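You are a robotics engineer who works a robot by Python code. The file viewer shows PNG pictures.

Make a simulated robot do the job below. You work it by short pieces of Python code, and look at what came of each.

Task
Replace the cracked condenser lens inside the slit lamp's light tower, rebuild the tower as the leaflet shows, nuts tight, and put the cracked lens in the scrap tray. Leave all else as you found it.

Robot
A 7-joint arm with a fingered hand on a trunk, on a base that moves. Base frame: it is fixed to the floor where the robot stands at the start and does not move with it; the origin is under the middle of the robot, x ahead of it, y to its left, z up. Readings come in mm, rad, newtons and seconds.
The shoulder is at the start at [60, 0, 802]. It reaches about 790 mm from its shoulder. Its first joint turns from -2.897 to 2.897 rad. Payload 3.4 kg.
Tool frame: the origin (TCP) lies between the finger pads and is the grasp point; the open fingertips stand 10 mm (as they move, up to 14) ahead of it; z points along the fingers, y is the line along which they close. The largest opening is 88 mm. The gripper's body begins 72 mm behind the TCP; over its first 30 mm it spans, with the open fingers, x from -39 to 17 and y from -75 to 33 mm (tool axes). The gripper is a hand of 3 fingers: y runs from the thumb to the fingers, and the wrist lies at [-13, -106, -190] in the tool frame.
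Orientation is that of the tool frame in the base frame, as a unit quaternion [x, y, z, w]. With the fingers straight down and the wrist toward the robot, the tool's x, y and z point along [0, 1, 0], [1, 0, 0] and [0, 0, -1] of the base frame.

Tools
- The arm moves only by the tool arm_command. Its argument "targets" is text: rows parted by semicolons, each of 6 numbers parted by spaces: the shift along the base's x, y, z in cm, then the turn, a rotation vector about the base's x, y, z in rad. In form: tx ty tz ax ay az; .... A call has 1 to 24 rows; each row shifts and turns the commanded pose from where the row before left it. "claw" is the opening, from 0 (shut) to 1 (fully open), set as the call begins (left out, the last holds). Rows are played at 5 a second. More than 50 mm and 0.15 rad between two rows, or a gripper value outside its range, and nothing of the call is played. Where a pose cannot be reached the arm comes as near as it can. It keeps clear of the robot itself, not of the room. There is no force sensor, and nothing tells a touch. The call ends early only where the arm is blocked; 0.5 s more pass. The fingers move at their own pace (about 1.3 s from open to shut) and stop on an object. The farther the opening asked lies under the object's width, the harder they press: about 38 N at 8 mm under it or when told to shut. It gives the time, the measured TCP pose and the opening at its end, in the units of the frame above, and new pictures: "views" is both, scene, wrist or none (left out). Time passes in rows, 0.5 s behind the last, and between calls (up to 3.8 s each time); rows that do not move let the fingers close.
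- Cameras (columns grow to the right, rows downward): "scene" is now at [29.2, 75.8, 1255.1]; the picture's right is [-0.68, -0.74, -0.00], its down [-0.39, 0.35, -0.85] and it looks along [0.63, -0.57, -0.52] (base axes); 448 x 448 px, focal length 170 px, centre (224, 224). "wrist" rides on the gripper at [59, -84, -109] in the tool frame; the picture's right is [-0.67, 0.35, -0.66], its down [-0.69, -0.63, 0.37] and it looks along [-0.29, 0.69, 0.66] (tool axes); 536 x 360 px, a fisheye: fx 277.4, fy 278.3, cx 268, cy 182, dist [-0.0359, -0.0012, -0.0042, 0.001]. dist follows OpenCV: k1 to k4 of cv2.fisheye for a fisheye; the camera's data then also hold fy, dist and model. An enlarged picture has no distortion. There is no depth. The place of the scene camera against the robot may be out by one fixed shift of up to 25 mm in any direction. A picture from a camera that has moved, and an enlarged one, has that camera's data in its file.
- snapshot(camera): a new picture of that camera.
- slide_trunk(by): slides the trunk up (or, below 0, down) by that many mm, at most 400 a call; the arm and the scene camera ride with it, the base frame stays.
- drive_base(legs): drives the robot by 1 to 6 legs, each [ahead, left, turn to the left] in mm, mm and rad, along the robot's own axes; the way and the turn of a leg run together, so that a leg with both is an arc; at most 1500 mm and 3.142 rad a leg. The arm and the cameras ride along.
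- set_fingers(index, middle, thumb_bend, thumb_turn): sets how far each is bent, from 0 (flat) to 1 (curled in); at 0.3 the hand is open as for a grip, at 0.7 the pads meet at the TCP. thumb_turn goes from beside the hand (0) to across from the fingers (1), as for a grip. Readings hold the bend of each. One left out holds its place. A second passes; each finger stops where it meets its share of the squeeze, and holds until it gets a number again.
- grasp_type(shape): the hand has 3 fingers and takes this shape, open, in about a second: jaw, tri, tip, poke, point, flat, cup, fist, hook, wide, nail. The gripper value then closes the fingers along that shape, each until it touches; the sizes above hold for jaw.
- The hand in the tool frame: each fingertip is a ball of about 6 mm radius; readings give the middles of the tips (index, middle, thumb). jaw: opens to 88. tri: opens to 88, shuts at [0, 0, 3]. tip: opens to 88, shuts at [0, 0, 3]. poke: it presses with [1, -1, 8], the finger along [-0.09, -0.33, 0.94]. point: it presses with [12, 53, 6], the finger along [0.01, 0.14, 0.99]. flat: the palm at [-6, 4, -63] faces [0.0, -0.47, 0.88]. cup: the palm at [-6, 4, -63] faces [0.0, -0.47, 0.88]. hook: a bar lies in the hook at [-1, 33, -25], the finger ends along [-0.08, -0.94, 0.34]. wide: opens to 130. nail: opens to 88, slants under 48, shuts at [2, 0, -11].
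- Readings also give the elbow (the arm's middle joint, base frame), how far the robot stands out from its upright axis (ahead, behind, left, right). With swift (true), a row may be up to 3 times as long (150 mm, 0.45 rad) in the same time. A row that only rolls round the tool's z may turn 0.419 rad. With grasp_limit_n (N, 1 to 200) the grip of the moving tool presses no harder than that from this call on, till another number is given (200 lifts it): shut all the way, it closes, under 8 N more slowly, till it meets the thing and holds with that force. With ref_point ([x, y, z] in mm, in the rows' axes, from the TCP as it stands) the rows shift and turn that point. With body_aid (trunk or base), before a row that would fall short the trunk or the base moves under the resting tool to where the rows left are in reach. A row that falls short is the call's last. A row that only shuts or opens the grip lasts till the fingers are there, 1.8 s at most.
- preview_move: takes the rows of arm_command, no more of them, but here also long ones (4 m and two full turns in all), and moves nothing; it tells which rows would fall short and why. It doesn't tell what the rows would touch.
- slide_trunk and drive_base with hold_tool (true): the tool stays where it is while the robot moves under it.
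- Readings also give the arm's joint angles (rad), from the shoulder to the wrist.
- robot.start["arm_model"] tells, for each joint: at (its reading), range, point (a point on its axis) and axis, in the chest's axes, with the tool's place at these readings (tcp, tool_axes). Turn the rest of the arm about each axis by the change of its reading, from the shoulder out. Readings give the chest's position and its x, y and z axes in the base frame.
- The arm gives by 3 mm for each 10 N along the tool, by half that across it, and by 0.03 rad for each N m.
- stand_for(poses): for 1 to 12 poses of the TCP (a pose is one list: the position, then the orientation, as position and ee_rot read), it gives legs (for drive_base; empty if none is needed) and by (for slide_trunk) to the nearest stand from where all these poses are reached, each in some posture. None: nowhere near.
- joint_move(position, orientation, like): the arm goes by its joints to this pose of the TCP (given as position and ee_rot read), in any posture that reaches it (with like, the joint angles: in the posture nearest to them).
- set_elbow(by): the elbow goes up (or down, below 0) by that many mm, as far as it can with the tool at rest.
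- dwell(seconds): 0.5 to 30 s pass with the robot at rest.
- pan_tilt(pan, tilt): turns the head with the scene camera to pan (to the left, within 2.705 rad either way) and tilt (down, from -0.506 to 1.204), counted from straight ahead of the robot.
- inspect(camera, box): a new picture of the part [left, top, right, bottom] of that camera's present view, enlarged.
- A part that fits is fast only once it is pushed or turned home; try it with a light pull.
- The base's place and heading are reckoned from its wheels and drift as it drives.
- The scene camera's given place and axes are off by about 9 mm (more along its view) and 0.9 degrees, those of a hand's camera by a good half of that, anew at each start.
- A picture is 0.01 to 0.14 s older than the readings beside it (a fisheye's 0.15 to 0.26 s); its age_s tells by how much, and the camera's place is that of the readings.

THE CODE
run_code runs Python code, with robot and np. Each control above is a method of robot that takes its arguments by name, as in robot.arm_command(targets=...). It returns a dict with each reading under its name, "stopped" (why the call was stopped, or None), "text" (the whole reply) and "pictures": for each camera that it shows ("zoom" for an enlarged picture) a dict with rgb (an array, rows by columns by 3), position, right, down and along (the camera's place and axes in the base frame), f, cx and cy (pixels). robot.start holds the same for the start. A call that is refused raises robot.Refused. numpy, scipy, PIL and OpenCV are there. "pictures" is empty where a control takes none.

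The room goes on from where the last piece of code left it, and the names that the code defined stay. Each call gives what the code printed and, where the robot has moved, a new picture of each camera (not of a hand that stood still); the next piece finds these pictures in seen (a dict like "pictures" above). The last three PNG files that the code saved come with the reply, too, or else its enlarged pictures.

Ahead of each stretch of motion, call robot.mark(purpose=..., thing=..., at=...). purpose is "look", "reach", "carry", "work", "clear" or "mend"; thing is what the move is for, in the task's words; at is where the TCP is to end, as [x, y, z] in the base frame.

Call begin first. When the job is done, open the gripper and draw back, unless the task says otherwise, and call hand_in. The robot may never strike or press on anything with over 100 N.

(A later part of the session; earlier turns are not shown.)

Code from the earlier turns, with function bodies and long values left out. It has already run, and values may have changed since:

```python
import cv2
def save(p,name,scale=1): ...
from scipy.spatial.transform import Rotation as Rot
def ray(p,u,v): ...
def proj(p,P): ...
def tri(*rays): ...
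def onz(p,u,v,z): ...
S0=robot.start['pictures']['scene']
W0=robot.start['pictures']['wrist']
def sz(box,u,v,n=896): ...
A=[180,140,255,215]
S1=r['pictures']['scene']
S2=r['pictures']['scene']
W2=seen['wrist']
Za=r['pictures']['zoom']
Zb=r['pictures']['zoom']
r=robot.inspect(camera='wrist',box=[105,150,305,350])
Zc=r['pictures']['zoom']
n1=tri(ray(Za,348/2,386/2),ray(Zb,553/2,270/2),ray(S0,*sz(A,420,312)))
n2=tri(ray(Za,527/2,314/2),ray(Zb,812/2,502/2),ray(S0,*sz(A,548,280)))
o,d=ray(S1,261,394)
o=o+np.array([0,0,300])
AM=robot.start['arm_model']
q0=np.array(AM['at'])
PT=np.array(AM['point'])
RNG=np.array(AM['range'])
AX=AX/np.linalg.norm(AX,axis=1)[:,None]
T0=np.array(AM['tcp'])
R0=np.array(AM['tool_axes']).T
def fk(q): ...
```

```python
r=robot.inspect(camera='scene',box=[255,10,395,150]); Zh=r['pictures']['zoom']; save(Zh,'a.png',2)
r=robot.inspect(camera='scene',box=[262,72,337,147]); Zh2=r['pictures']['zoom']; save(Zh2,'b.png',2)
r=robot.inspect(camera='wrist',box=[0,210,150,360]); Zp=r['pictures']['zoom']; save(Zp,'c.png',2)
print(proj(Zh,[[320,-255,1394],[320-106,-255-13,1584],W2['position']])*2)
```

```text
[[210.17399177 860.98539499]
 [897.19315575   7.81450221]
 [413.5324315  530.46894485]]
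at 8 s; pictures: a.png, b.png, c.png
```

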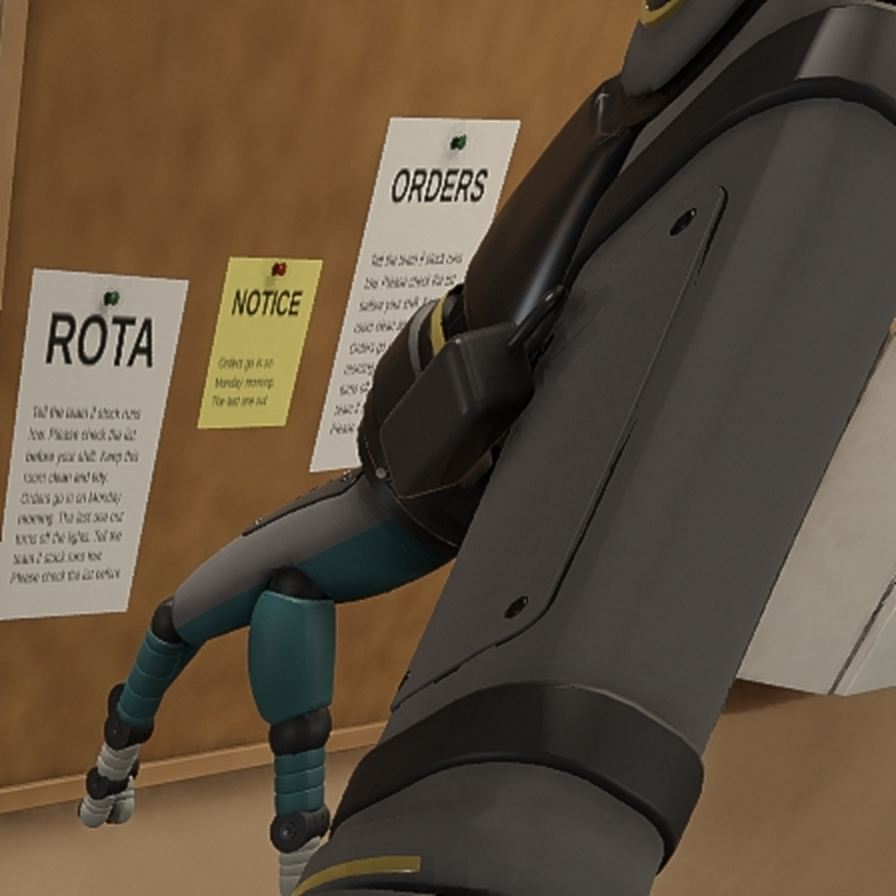

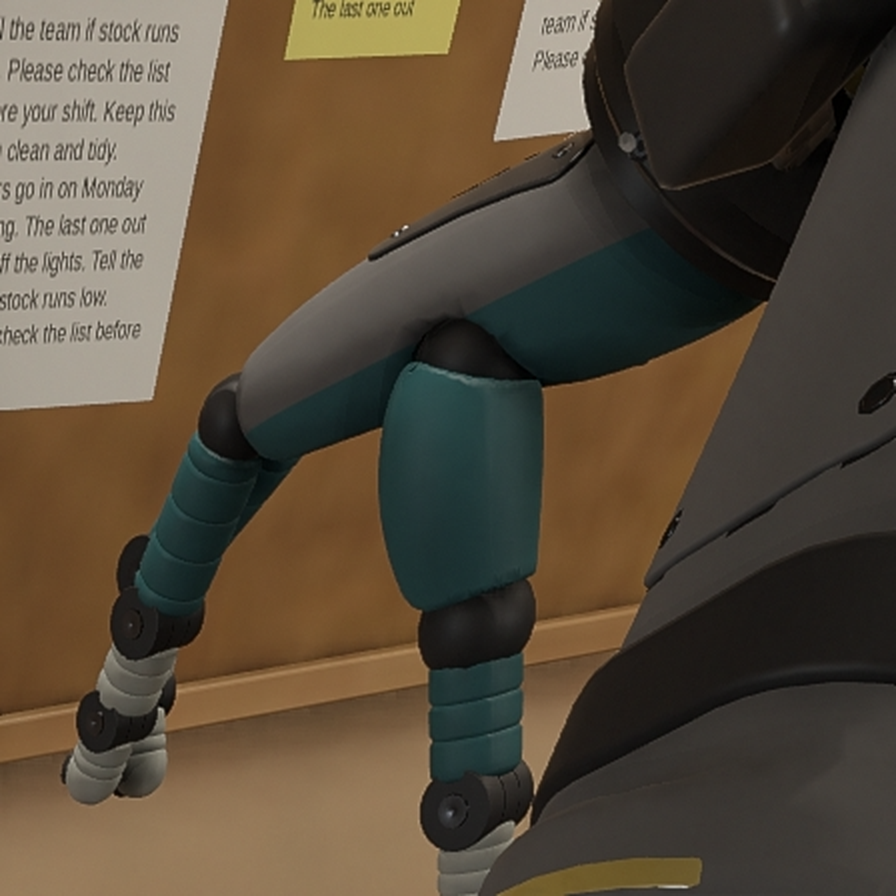

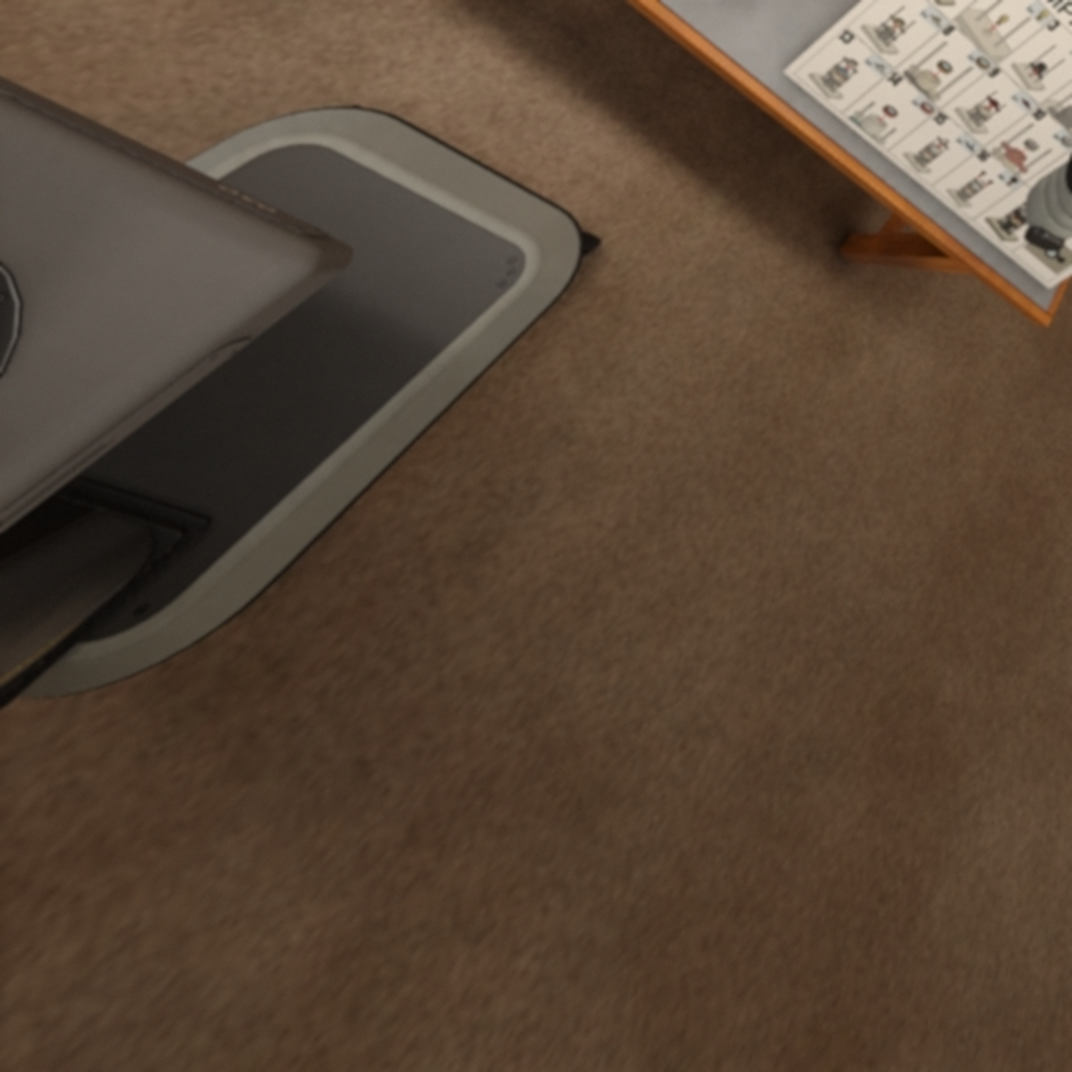

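```python
def zat(p,u,v,xy):
    o,d=ray(p,u,v); t=((np.array(xy)-o[:2])@d[:2])/(d[:2]@d[:2]); P=o+t*d
    return round(P[2],1),round(float(np.linalg.norm(P[:2]-xy)),1)
c=onz(Zp,325/2,248/2,894);print(c,zat(Zp,352/2,258/2,c[:2]))
print('base',[onz(Zp,u/2,v/2,250) for u,v in [(360,108),(575,220),(250,600)]])
a=onz(Zb,553/2,270/2,1070);b=onz(Zb,812/2,502/2,1070);print(a,b,np.linalg.norm(a-b))
for nm,(u,v) in dict(mirror_ear=(410,325),white=(315,370),teal=(245,402),red=(195,420)).items(): print(nm,zat(Zb,u/2,v/2,a[:2]))
for nm,(u,v) in dict(mirror_ear=(672,545),white=(566,588),teal=(500,615),red=(440,640)).items(): print(nm,zat(Zb,u/2,v/2,b[:2]))
TL=np.array([567.4,-212.9,1088.8]);BL=np.array([415.1,-204.6,835]);BR=np.array([390.5,-618.6,835])
ex=(BR-BL)/np.linalg.norm(BR-BL);ey=(BL-TL)/np.linalg.norm(BL-TL);print(np.linalg.norm(BR-BL),np.linalg.norm(BL-TL),ex@ey)
def rect(p,x0,x1,y0,y1,s):
    X,Y=np.meshgrid(np.arange(x0,x1,1/s),np.arange(y0,y1,1/s))
    P=TL+X.reshape(-1,1)*ex+Y.reshape(-1,1)*ey
    uv=proj(p,P).astype(np.float32)
    return cv2.remap(p['rgb'],uv[:,0].reshape(X.shape),uv[:,1].reshape(X.shape),cv2.INTER_CUBIC)
r=robot.inspect(camera='wrist',box=[135,175,235,275]); Zl=r['pictures']['zoom']
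save(rect(Zl,0,220,100,300,5),'a.png')
r=robot.inspect(camera='wrist',box=[160,235,260,335]); Zl2=r['pictures']['zoom']
save(rect(Zl2,130,370,100,300,5),'b.png')
```

```text
[171.8 -86.1 894. ] (np.float64(829.2), 6.9)
base [array([230.2, 147.4, 250. ]), array([ 236. , -150.3,  250. ]), array([-141.9, -210.7,  250. ])]
[ 658. -451. 1070.] [ 663.3 -524.5 1070. ] 73.69084067915088
mirror_ear (np.float64(1030.9), 1.1)
white (np.float64(1002.3), 0.4)
teal (np.float64(980.2), 0.0)
red (np.float64(964.5), 0.7)
mirror_ear (np.float64(1032.8), 0.9)
white (np.float64(1001.8), 0.3)
teal (np.float64(981.6), 1.2)
red (np.float64(962.5), 2.1)
414.7302255683808 296.1057581338127 0.002527441941035242
at 8 s; pictures: a.png, b.png
```

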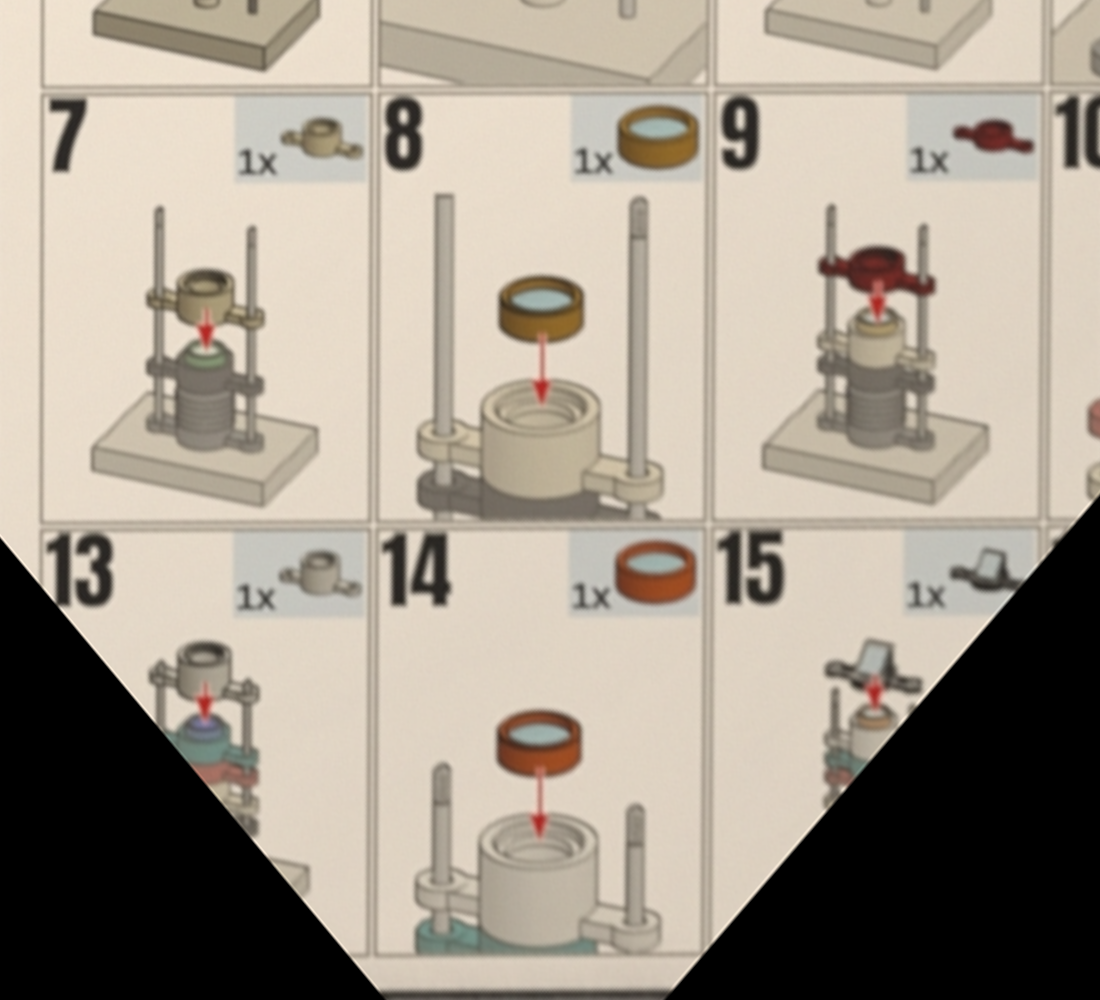

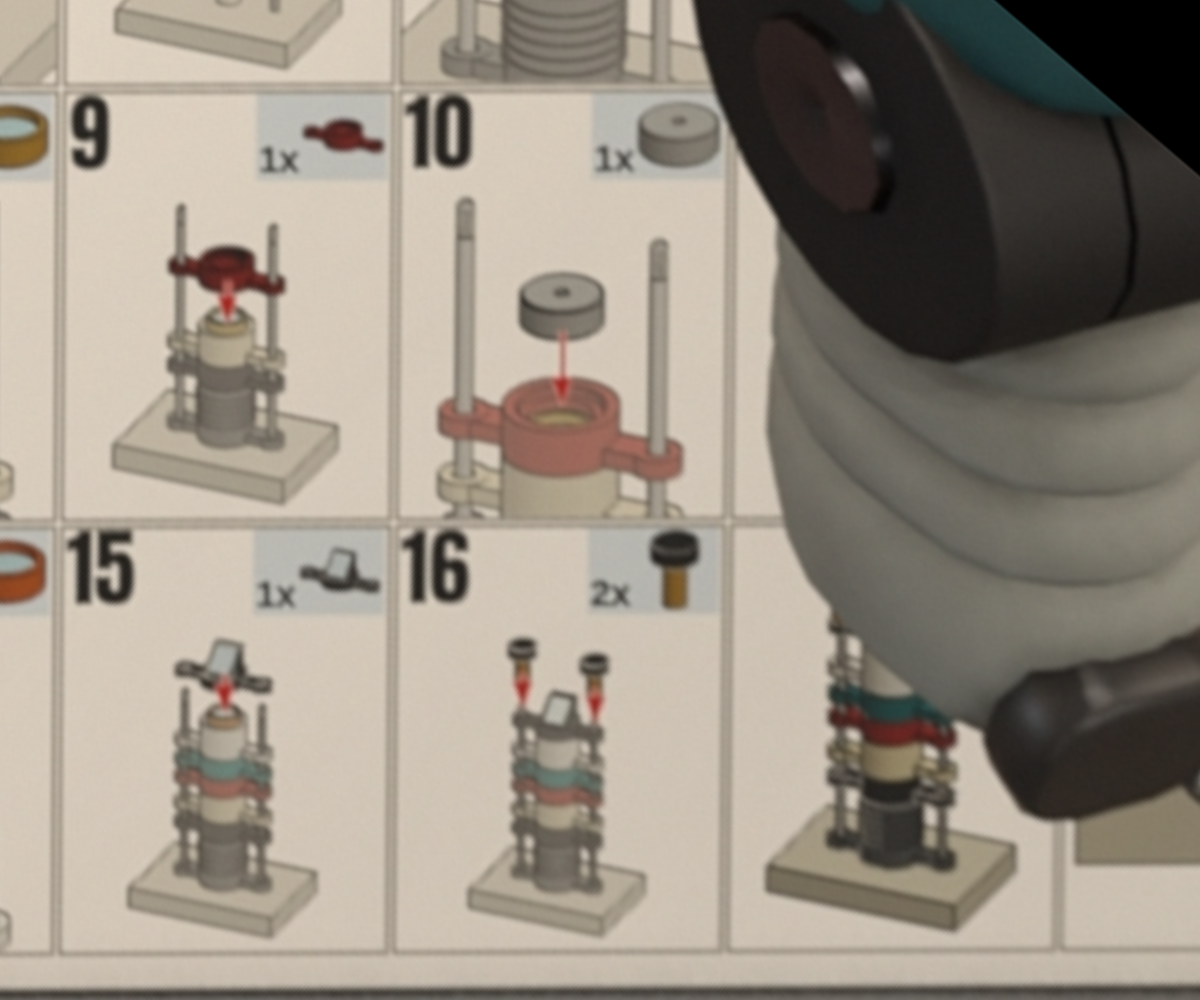

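```python
for z in (820,835): print([onz(Zc,u/2,v/2,z) for u,v in [(0,385),(370,655),(735,940)]],[onz(Zp,u/2,v/2,z) for u,v in [(630,0),(1048,325)]])
print([onz(Zp,u/2,v/2,880) for u,v in [(0,78),(352,252),(0,530)]])
def Rtool(psi,lean=0,tilt=0):
    # psi: yaw in deg from nominal; tilt about tool y, lean about tool x
    Rn=np.array([[0,1,0],[1,0,0],[0,0,-1.]]).T
    return Rot.from_euler('z',psi,degrees=True).as_matrix()@Rn@Rot.from_euler('xy',[lean,tilt],degrees=True).as_matrix()
def ik(P,R,q,base,it=80):
    bx,by,bh,cz=base
    Rb=Rot.from_euler('z',bh).as_matrix();Pc=Rb.T@(np.array(P,float)-[bx,by,cz]);Rc=Rb.T@R
    q=np.array(q,float)
    for i in range(it):
        t,Rt,pts,axs=fk(q)
        e=np.r_[(Pc-t)/200,Rot.from_matrix(Rc@Rt.T).as_rotvec()]
        if np.linalg.norm(e)<1e-4:break
        J=np.vstack([np.cross(axs,t-pts).T/200,axs.T])
        dq=J.T@np.linalg.solve(J@J.T+1e-3*np.eye(6),e)
        q=np.clip(q+dq*min(1,0.3/np.abs(dq).max()),RNG[:,0],RNG[:,1])
    return q,np.linalg.norm(e[:3])*200,(pts@Rb.T+[bx,by,cz])
base=(160,-310,-0.06,1116)
q=np.array([0.1,0.9,0,1.0,0,0.8,0])
for psi in list(range(0,-200,-20)):
    q,e,pts=ik([660,-488,968],Rtool(psi),q,base);print(psi,q.round(2),round(e,1),pts[3].round(),pts[5].round())
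q=np.array([0.1,0.9,0,1.0,0,0.8,0])
for psi in list(range(0,-200,-30))+list(range(-150,200,30)):
    q,e,pts=ik([663,-525,1066],Rtool(psi),q,base);print('nut2',psi,q.round(2),round(e,1),pts[3].round(),pts[5].round())
```

```text
[array([ 381.8, -134.4,  820. ]), array([ 376.2, -362.5,  820. ]), array([ 361.2, -650.6,  820. ])] [array([390.4, -54.6, 820. ]), array([ 360.2, -649.4,  820. ])]
[array([ 378.6, -135.7,  835. ]), array([ 373.1, -358.8,  835. ]), array([ 358.5, -640.6,  835. ])] [array([387. , -57.7, 835. ]), array([ 357.5, -639.4,  835. ])]
[array([175.8,  84.1, 880. ]), array([173.6, -95. , 880. ]), array([ 47.9, -99.4, 880. ])]
0 [ 0.93  0.45  0.55  1.92  0.35  0.28 -0.86] 0.0 [ 312. -420. 1338.] [ 554. -501. 1158.]
-20 [ 0.37  0.35  0.01  1.99  0.25  0.16 -0.3 ] 0.0 [ 330. -364. 1349.] [ 556. -464. 1158.]
-40 [-0.36  0.44 -0.7   1.99  0.11  0.21  0.33] 0.0 [ 356. -295. 1341.] [ 571. -430. 1158.]
-60 [-0.67  0.66 -1.02  1.91  0.16  0.4   0.74] 0.0 [ 379. -239. 1312.] [ 596. -403. 1158.]
-80 [-0.74  0.86 -1.13  1.77  0.25  0.67  1.05] 0.0 [ 401. -208. 1275.] [ 629. -386. 1158.]
-100 [-0.7   1.02 -1.18  1.58  0.32  0.98  1.33] 0.0 [ 423. -203. 1241.] [ 666. -381. 1158.]
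-120 [-0.58  1.14 -1.2   1.35  0.39  1.29  1.59] 0.0 [ 446. -220. 1214.] [ 702. -390. 1158.]
-140 [-0.43  1.23 -1.19  1.1   0.47  1.59  1.86] 0.0 [ 465. -253. 1192.] [ 733. -410. 1158.]
-160 [-0.24  1.3  -1.17  0.82  0.58  1.86  2.17] 0.0 [ 476. -299. 1173.] [ 755. -440. 1158.]
-180 [ 0.04  1.3  -0.77  0.49  0.44  2.01  2.64] 10.9 [ 474. -363. 1162.] [ 766. -475. 1158.]
nut2 0 [ 0.8   0.31  0.32  1.71  0.42  0.63 -0.86] 0.0 [ 300. -390. 1355.] [ 557. -538. 1256.]
nut2 -30 [ 0.41  0.22  0.02  1.81 -0.1   0.47  0.14] 0.0 [ 301. -354. 1363.] [ 565. -483. 1256.]
nut2 -60 [ 0.07  0.28 -0.22  1.74 -0.56  0.7   1.07] 0.0 [ 323. -334. 1357.] [ 599. -440. 1256.]
nut2 -90 [-0.05  0.45 -0.29  1.51 -0.57  1.08  1.54] 0.0 [ 363. -326. 1336.] [ 650. -419. 1256.]
nut2 -120 [-0.04  0.69 -0.34  1.15 -0.41  1.49  1.86] 0.0 [ 411. -330. 1297.] [ 705. -427. 1256.]
nut2 -150 [ 0.09  1.01 -0.38  0.61 -0.21  1.95  2.16] 0.0 [ 453. -361. 1227.] [ 748. -461. 1256.]
nut2 -180 [ 0.28  1.3  -0.34  0.03  0.04  2.01  2.63] 33.6 [ 458. -394. 1195.] [ 743. -501. 1262.]
nut2 -150 [ 2.86  1.75 -0.73  0.03 -0.35  2.01 -3.  ] 1012.9 [ -37. -348. 1074.] [-338. -431. 1072.]
nut2 -120 [ 2.86  2.06 -0.98  0.03 -0.55  2.01 -3.  ] 992.1 [  -1. -334.  977.] [-272. -414.  842.]
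nut2 -90 [ 2.86  2.06 -1.15  0.03 -0.68  2.01 -3.  ] 1003.2 [  -4. -332.  981.] [-273. -413.  844.]
nut2 -60 [ 2.86  2.06 -1.05  0.03 -0.54  2.01 -3.  ] 993.7 [  -2. -333.  978.] [-272. -414.  843.]
nut2 -30 [ 2.86  2.06 -0.64  0.03 -0.08  2.01 -2.28] 924.6 [   4. -341.  970.] [-270. -416.  840.]
nut2 0 [ 2.86  2.06 -0.28  0.03  0.34  2.01 -2.07] 860.0 [   9. -351.  965.] [-269. -419.  839.]
nut2 30 [1.58 2.06 0.77 0.03 1.36 2.01 2.86] 476.7 [ 200. -532.  971.] [ 131. -807.  840.]
nut2 60 [-2.86  2.06  0.93  0.03  1.51  2.01  3.  ] 1008.6 [   4. -265.  975.] [-256. -155.  842.]
nut2 90 [ 0.35  0.98 -0.52  0.67  0.95  1.98  3.  ] 36.1 [ 427. -423. 1235.] [ 671. -617. 1261.]
nut2 120 [ 0.2   1.13 -1.01  0.52  1.1   2.01  3.  ] 51.9 [ 440. -440. 1184.] [ 704. -584. 1270.]
nut2 150 [ 0.15  1.13 -0.92  0.52  0.77  1.99  2.93] 48.1 [ 449. -426. 1181.] [ 722. -553. 1263.]
nut2 180 [ 0.07  1.12 -0.85  0.52  0.4   1.98  2.5 ] 44.2 [ 459. -403. 1178.] [ 744. -505. 1257.]
at 8 s; pictures: none, as the robot has not moved
```

```python
robot.mark(purpose='reach',thing='nuts of the light tower',at=[485,-570,1394])
r=robot.drive_base(legs=[[180,-296,-0.045]])
print(r['text'])
```

```text
time_s: 10.2
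position: [482.0, -577.1, 1393.1]
ee_rot: [0.723, 0.691, 0.0, 0.0]
gripper_width: 87.7
shape: jaw
bend: [0.3, 0.3, 0.3, 0.97]
fingertips: [[4.7, 48.8, 1.7], [-10.0, 50.4, 3.2], [0.2, -50.6, 0.4]]
joint angles: [0.876, 0.342, -0.398, 0.443, 0.815, 1.972, -0.745]
elbow: [295.0, -411.4, 1338.9]
trunk travel left (down, up): [-575.0, 15.0]
robot x, y, heading: [172.7, -305.7, -0.048]
stands out: [384.0, 260.0, 264.0, 318.0]
chest position: [174.6, -307.7, 1100.9]
chest axes: [[0.999, -0.0443, 0.0005], [0.0443, 0.999, 0.0001], [-0.0005, -0.0001, 1.0]]
head pan, tilt: [-0.548, 0.75]
at 10 s; pictures: scene, wrist
```

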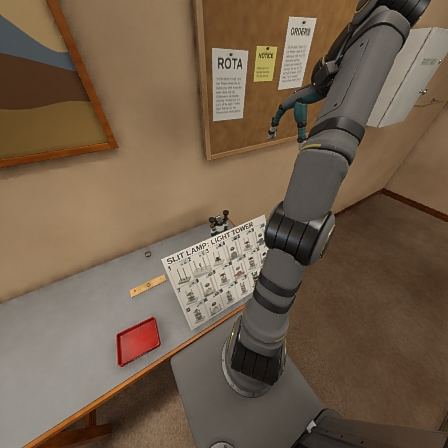

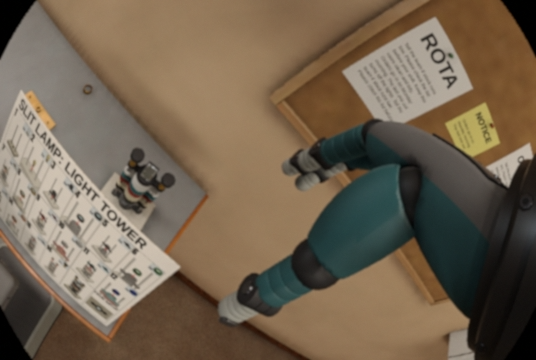

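```python
LAST=r
W3=seen['wrist'];S3=seen['scene']
def zoom(cam,box,name=None,s=2):
    p=robot.inspect(camera=cam,box=[int(round(x)) for x in box])['pictures']['zoom']
    if name: save(p,name,s)
    return p
Z3=zoom('wrist',[95,138,185,228],'a.png')
Z3s=zoom('scene',[195,195,245,245],'b.png')
Z3l=zoom('scene',[160,210,280,330],'c.png')
```

```text
at 10 s; pictures: a.png, b.png, c.png
```

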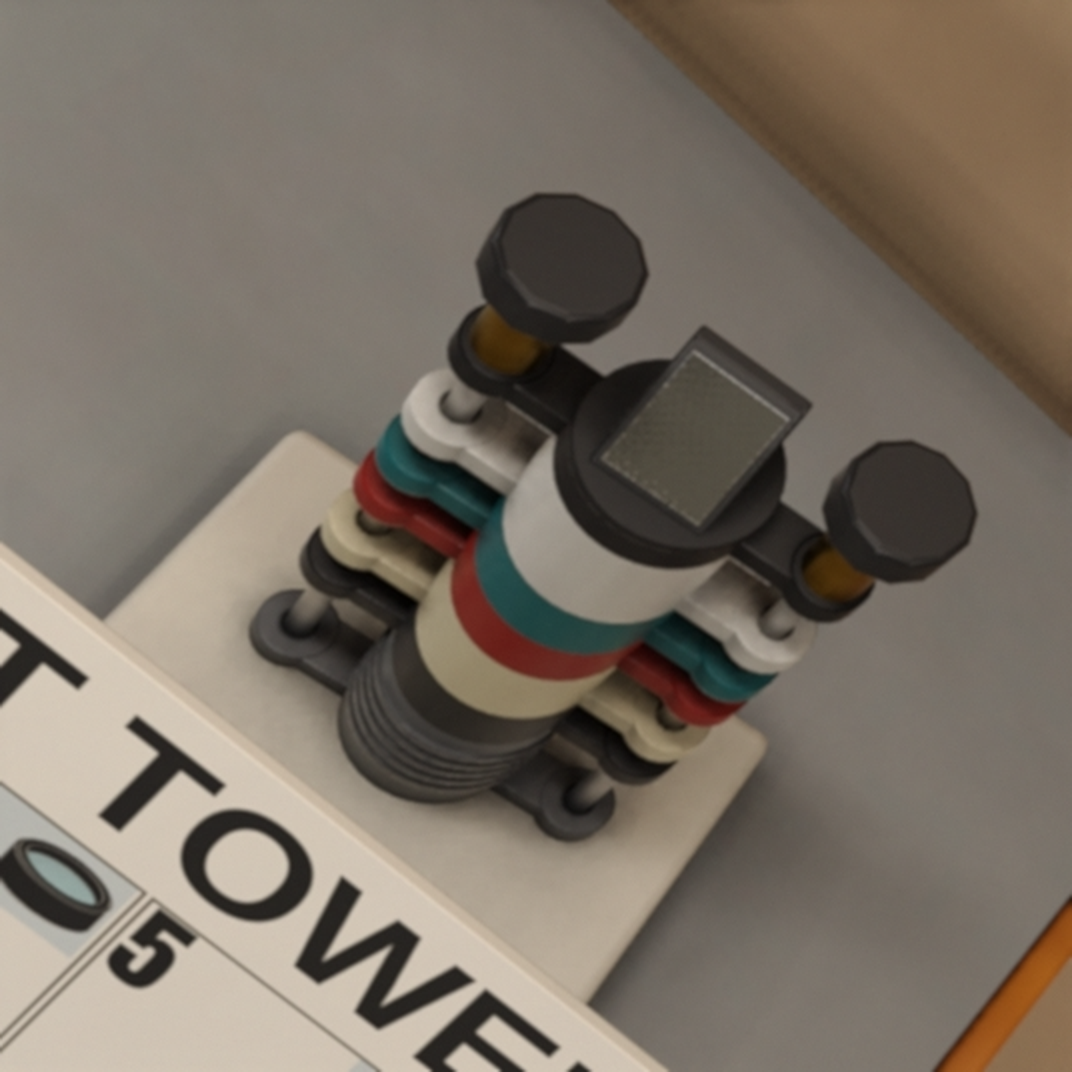

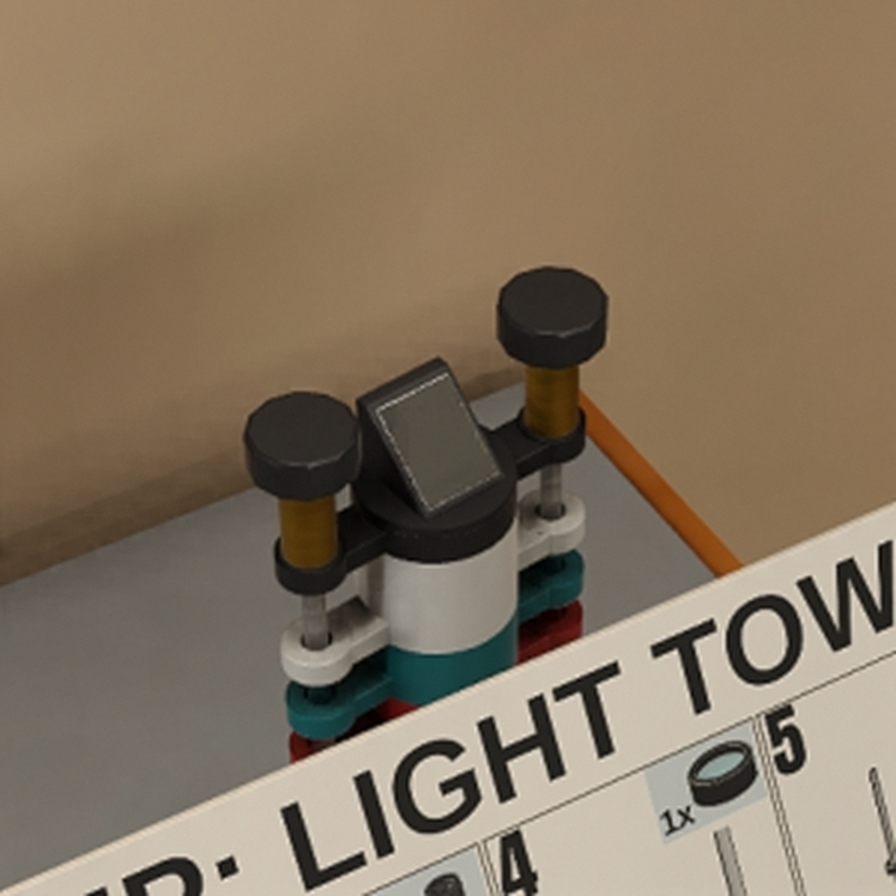

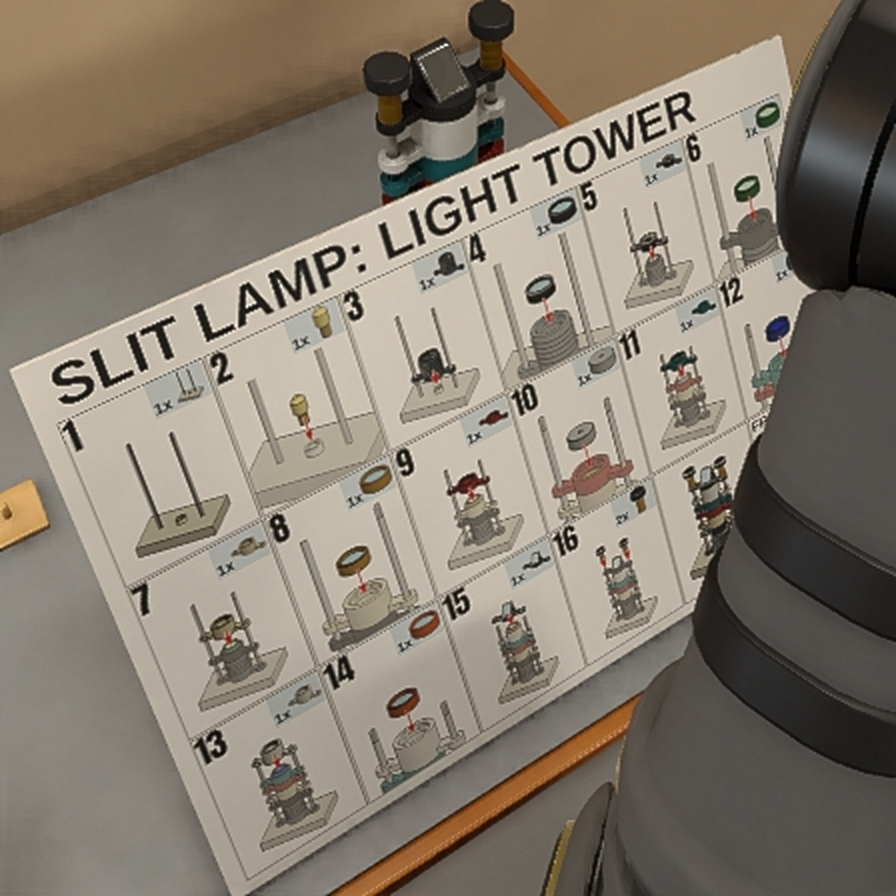

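```python
print(tri(ray(Zb,553/2,270/2),ray(Z3,571/2,255/2)),tri(ray(Zb,812/2,502/2),ray(Z3,908/2,503/2)))
print('mirror top',tri(ray(Zb,613/2,316/2),ray(Z3,704/2,326/2)),tri(ray(Zb,696/2,394/2),ray(Z3,812/2,405/2)))
from scipy.spatial.transform import Slerp
def pose(r=None):
    r=r or LAST
    return np.array(r['position'],float),Rot.from_quat(r['ee_rot']).as_matrix()
def Rcam(p): return np.array([p['right'],p['down'],p['along']]).T
CMD=[np.array(LAST['position'],float),Rtool(np.degrees(-0.0443))]
def psi_of(R): return np.degrees(np.arctan2(R[1,1],R[0,1]))
def plan(wps,step=40,rstep=0.14,blend=0,start=None):
    P0,R0_=start or CMD
    Ps=[np.array(P0,float)]+[np.array(w[0],float) for w in wps];Rs=[R0_]+[w[1] for w in wps]
    steps=[w[2] if len(w)>2 else step for w in wps]
    cost=[max(np.linalg.norm(Ps[i+1]-Ps[i])/steps[i],Rot.from_matrix(Rs[i+1]@Rs[i].T).magnitude()/rstep,1e-6) for i in range(len(wps))]
    out=[]
    for i,c in enumerate(cost):
        n=int(np.ceil(c-1e-9));rv=Rot.from_matrix(Rs[i+1]@Rs[i].T).as_rotvec()
        for k in range(1,n+1):
            out.append((Ps[i]+(Ps[i+1]-Ps[i])*k/n,Rot.from_rotvec(rv*k/n).as_matrix()@Rs[i]))
    return out
def rows_of(path,start=None):
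    P,R=start or CMD;rows=[]
    for p,Rr in path:
        rows.append(' '.join('%.4f'%x for x in (p-P)/10)+' '+' '.join('%.5f'%x for x in Rot.from_matrix(Rr@R.T).as_rotvec()));P,R=p,Rr
    return rows
def show(r):
    P,R=pose(r)
    print('t',r['time_s'],'pos',P,'psi %.1f'%psi_of(R),'err',(P-CMD[0]).round(1),np.degrees(Rot.from_matrix(R@CMD[1].T).as_rotvec()).round(2),'w',r['gripper_width'],'q',np.round(r['joint angles'],2),'elb',r['elbow'],'chest z',r['chest position'][2],'STOP' if r['stopped'] else '',r['stopped'] or '')
def run(path,claw=None,**kw):
    global LAST
    rows=rows_of(path)
    n=int(np.ceil(len(rows)/24));m=int(np.ceil(len(rows)/n))
    for i in range(0,len(rows),m):
        a=dict(kw)
        if claw is not None and i==0:a['claw']=claw
        r=robot.arm_command(targets='; '.join(rows[i:i+m]),**a);LAST=r
        CMD[0],CMD[1]=path[min(i+m,len(rows))-1]
        show(r)
        if r['stopped'] or 'short' in r['text']:
            print(r['text']);raise RuntimeError('stopped')
    return r
def go(*wps,claw=None,step=40,rstep=0.14,**kw): return run(plan(wps,step,rstep),claw,**kw)
def grip(claw,n=1,**kw): return run([(CMD[0].copy(),CMD[1].copy())]*n,claw,**kw)
def prev(*wps):
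    print(robot.preview_move(targets='; '.join(rows_of(plan(wps,step=100,rstep=0.3))))['text'])
def wz(P,half=45,name=None,s=2,cam='wrist'):
    p=robot.snapshot(camera=cam)['pictures'][cam]
    u,v=proj(p,P)[0];H,W=p['rgb'].shape[:2]
    u=np.clip(u,half,W-half);v=np.clip(v,half,H-half)
    z=zoom(cam,[u-half,v-half,u+half,v+half],name,s);z['tool']=pose();return z
Z3['tool']=pose()
robot.mark(purpose='reach',thing='left nut',at=[660,-452,1068])
go(([640,-470,1200],Rtool(-55)),claw=0.6)
Z4=wz([660,-488,1030],70,'a.png')
```

```text
(array([ 680.4, -463.6, 1048.6]), [1.1, 1.1]) (array([ 685.3, -540.6, 1048.8]), [0.8, 0.8])
mirror top (array([ 695.6, -488.6, 1035.5]), [0.8, 0.8]) (array([ 697.2, -514.2, 1035.3]), [1.1, 1.1])
t 12.2 pos [ 641.3 -468.6 1200. ] psi -55.0 err [1.3 1.4 0. ] [-0.03  0.11  0.02] w 54.0 q [ 0.3   0.    0.11  1.59 -0.47  1.09  0.85] elb [267.6, -319.3, 1361.1] chest z 1102.9
at 12 s; pictures: scene, wrist, a.png
```

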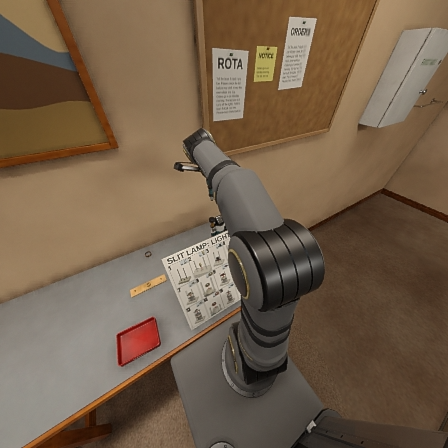

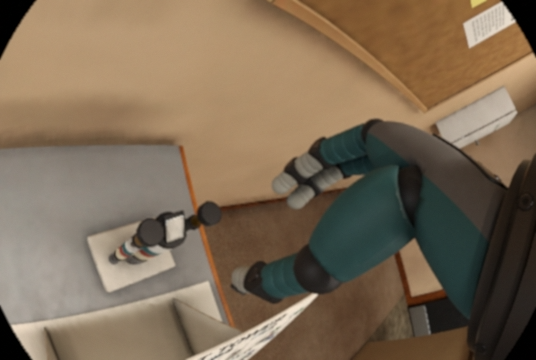

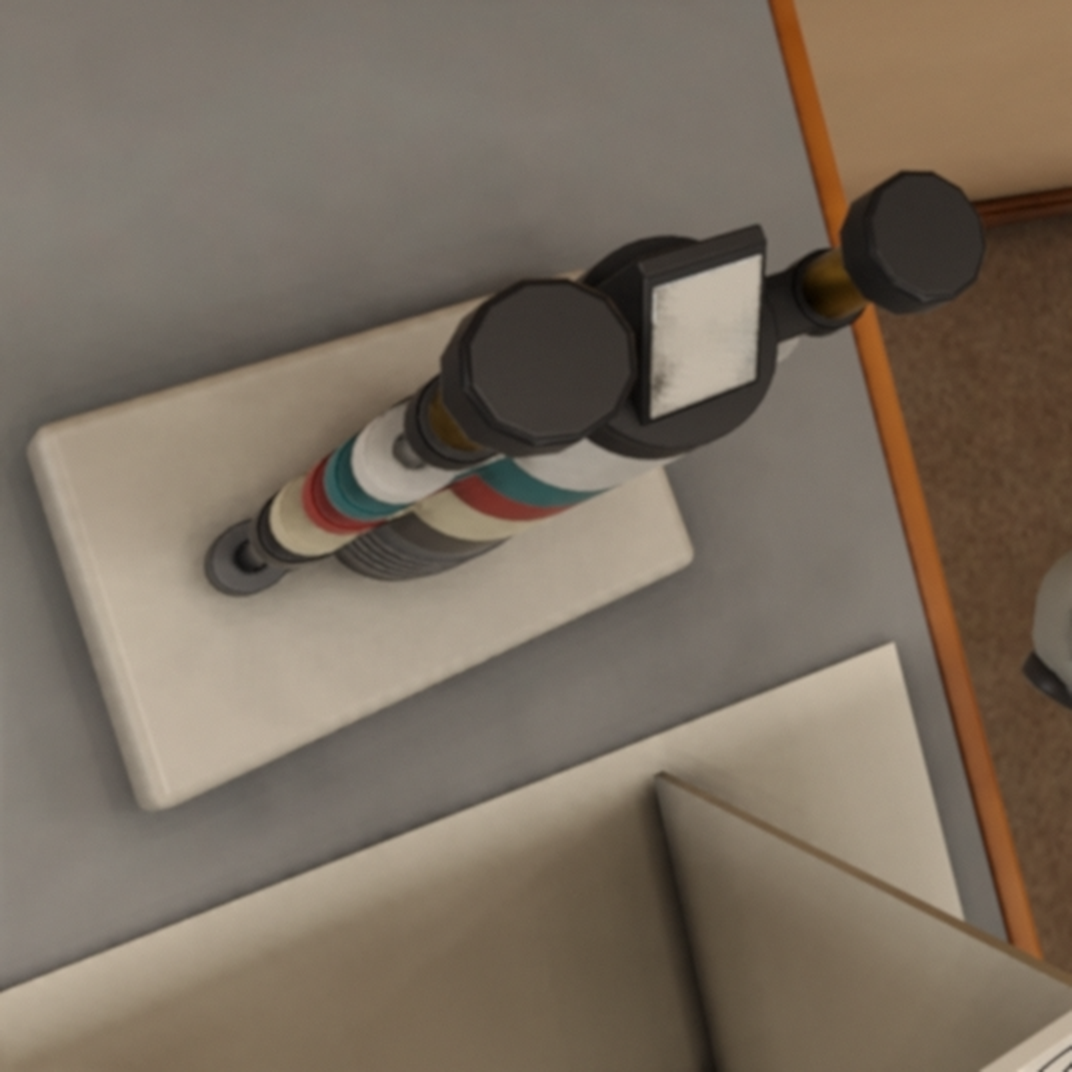

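```python
print(tri(ray(Z3,571/2,255/2),ray(Z4,550/2,360/2)),tri(ray(Z3,908/2,503/2),ray(Z4,922/2,237/2)))
print('mirror',tri(ray(Z3,704/2,326/2),ray(Z4,640/2,264/2)),tri(ray(Z3,812/2,405/2),ray(Z4,758/2,224/2)))
print('base corner',tri(ray(Z3,298/2,436/2),ray(Z4,42/2,432/2)))
print(LAST['fingertips'],LAST['bend'])
P,R=pose()
ZF=zoom('wrist',[215,140,375,300])
def draw(p,pts,name,s=2,circ=None,col=(255,0,0)):
    im=cv2.resize(p['rgb'],None,fx=s,fy=s,interpolation=cv2.INTER_CUBIC).copy()
    for u,v in proj(p,pts):
        cv2.circle(im,(int(round(u*s*16)),int(round(v*s*16))),24,col,-1,cv2.LINE_AA,4)
    save(im,name)
def ball(p,C,r=6,n=24):
    d=C-p['position'];d/=np.linalg.norm(d);a=np.cross(d,[0,0,1]);a/=np.linalg.norm(a);b=np.cross(d,a)
    t=np.linspace(0,2*np.pi,n,endpoint=False);return C+r*(np.outer(np.cos(t),a)+np.outer(np.sin(t),b))
draw(ZF,np.vstack([ball(ZF,P+R@np.array(t)) for t in LAST['fingertips']]),'a.png')
print(R.T@(ZF['position']-P),R.T@Rcam(ZF))
```

```text
(array([ 676.1, -464.3, 1058. ]), [0.3, 0.3]) (array([ 681.4, -539.8, 1056.3]), [0.1, 0.1])
mirror (array([ 690.4, -488.9, 1045.2]), [0.2, 0.2]) (array([ 693.2, -513.9, 1043.6]), [0.2, 0.2])
base corner (array([ 719.9, -430.3,  841.3]), [1.2, 1.2])
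[[5.2, 32.0, 4.1], [-8.8, 32.8, 2.6], [0.6, -33.8, 3.6]] [0.46, 0.46, 0.45, 0.99]
[  59.19966844  -83.96394109 -108.26257827] [[-0.66915265 -0.68609279 -0.28540015]
 [ 0.34785844 -0.62858536  0.6955597 ]
 [-0.65663475  0.36618699  0.65942704]]
at 12 s; pictures: a.png
```

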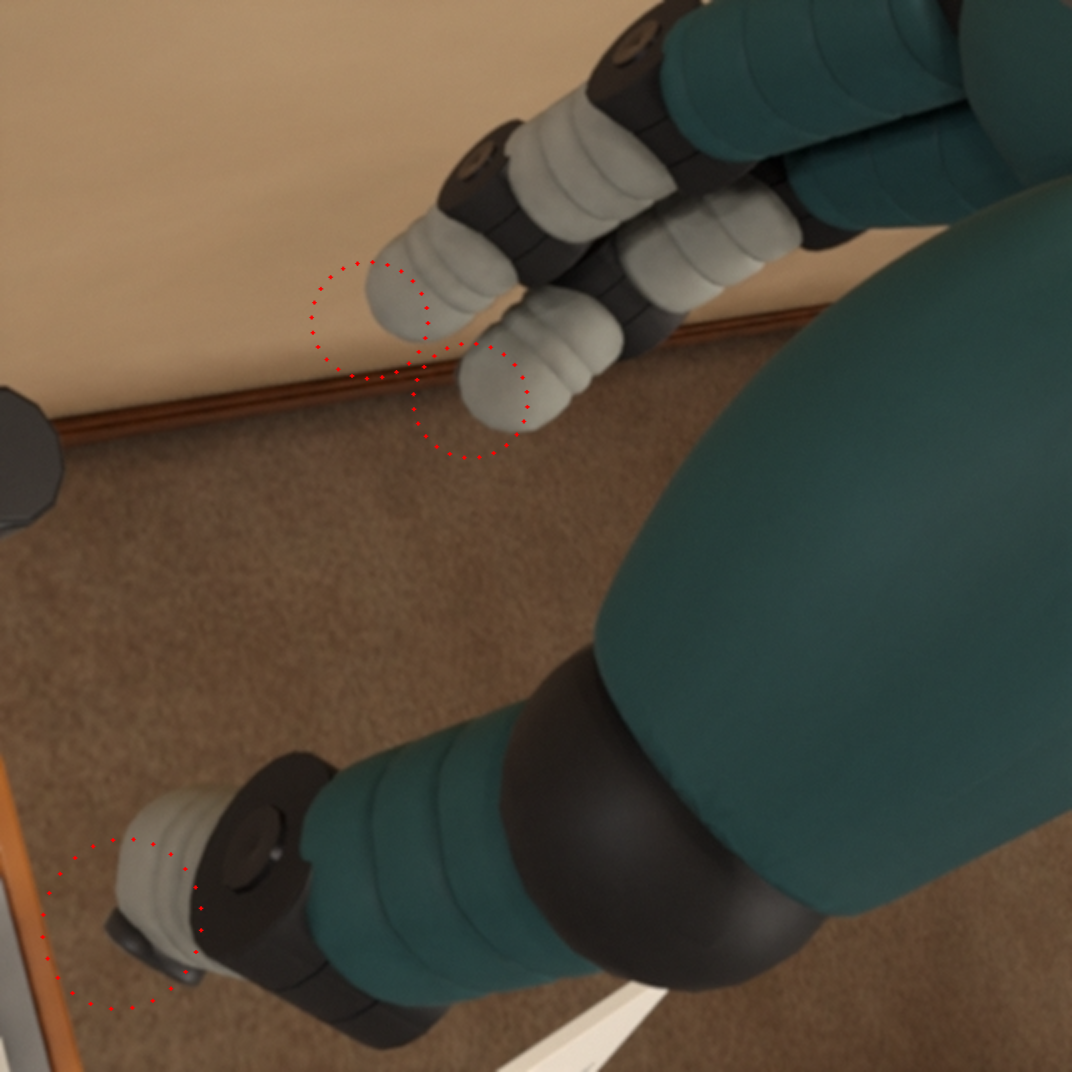

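```python
ZF['tool']=pose();ZF['tips']=LAST['fingertips']
go(([674,-464,1120],Rtool(-120)))
Z5=wz([678,-500,1040],75,'a.png')
Z5f=wz(CMD[0],60,'b.png');Z5f['tips']=LAST['fingertips']
Z5s=wz(CMD[0]+[0,0,60],45,'c.png',cam='scene')
```

```text
t 15.2 pos [ 674.8 -463.6 1120.6] psi -120.1 err [0.8 0.4 0.6] [-0.11  0.03 -0.13] w 54.0 q [ 0.1   0.6   0.05  1.04 -0.62  1.76  1.96] elb [408.2, -333.6, 1297.1] chest z 1102.1
at 15 s; pictures: scene, wrist, a.png, b.png, c.png
```

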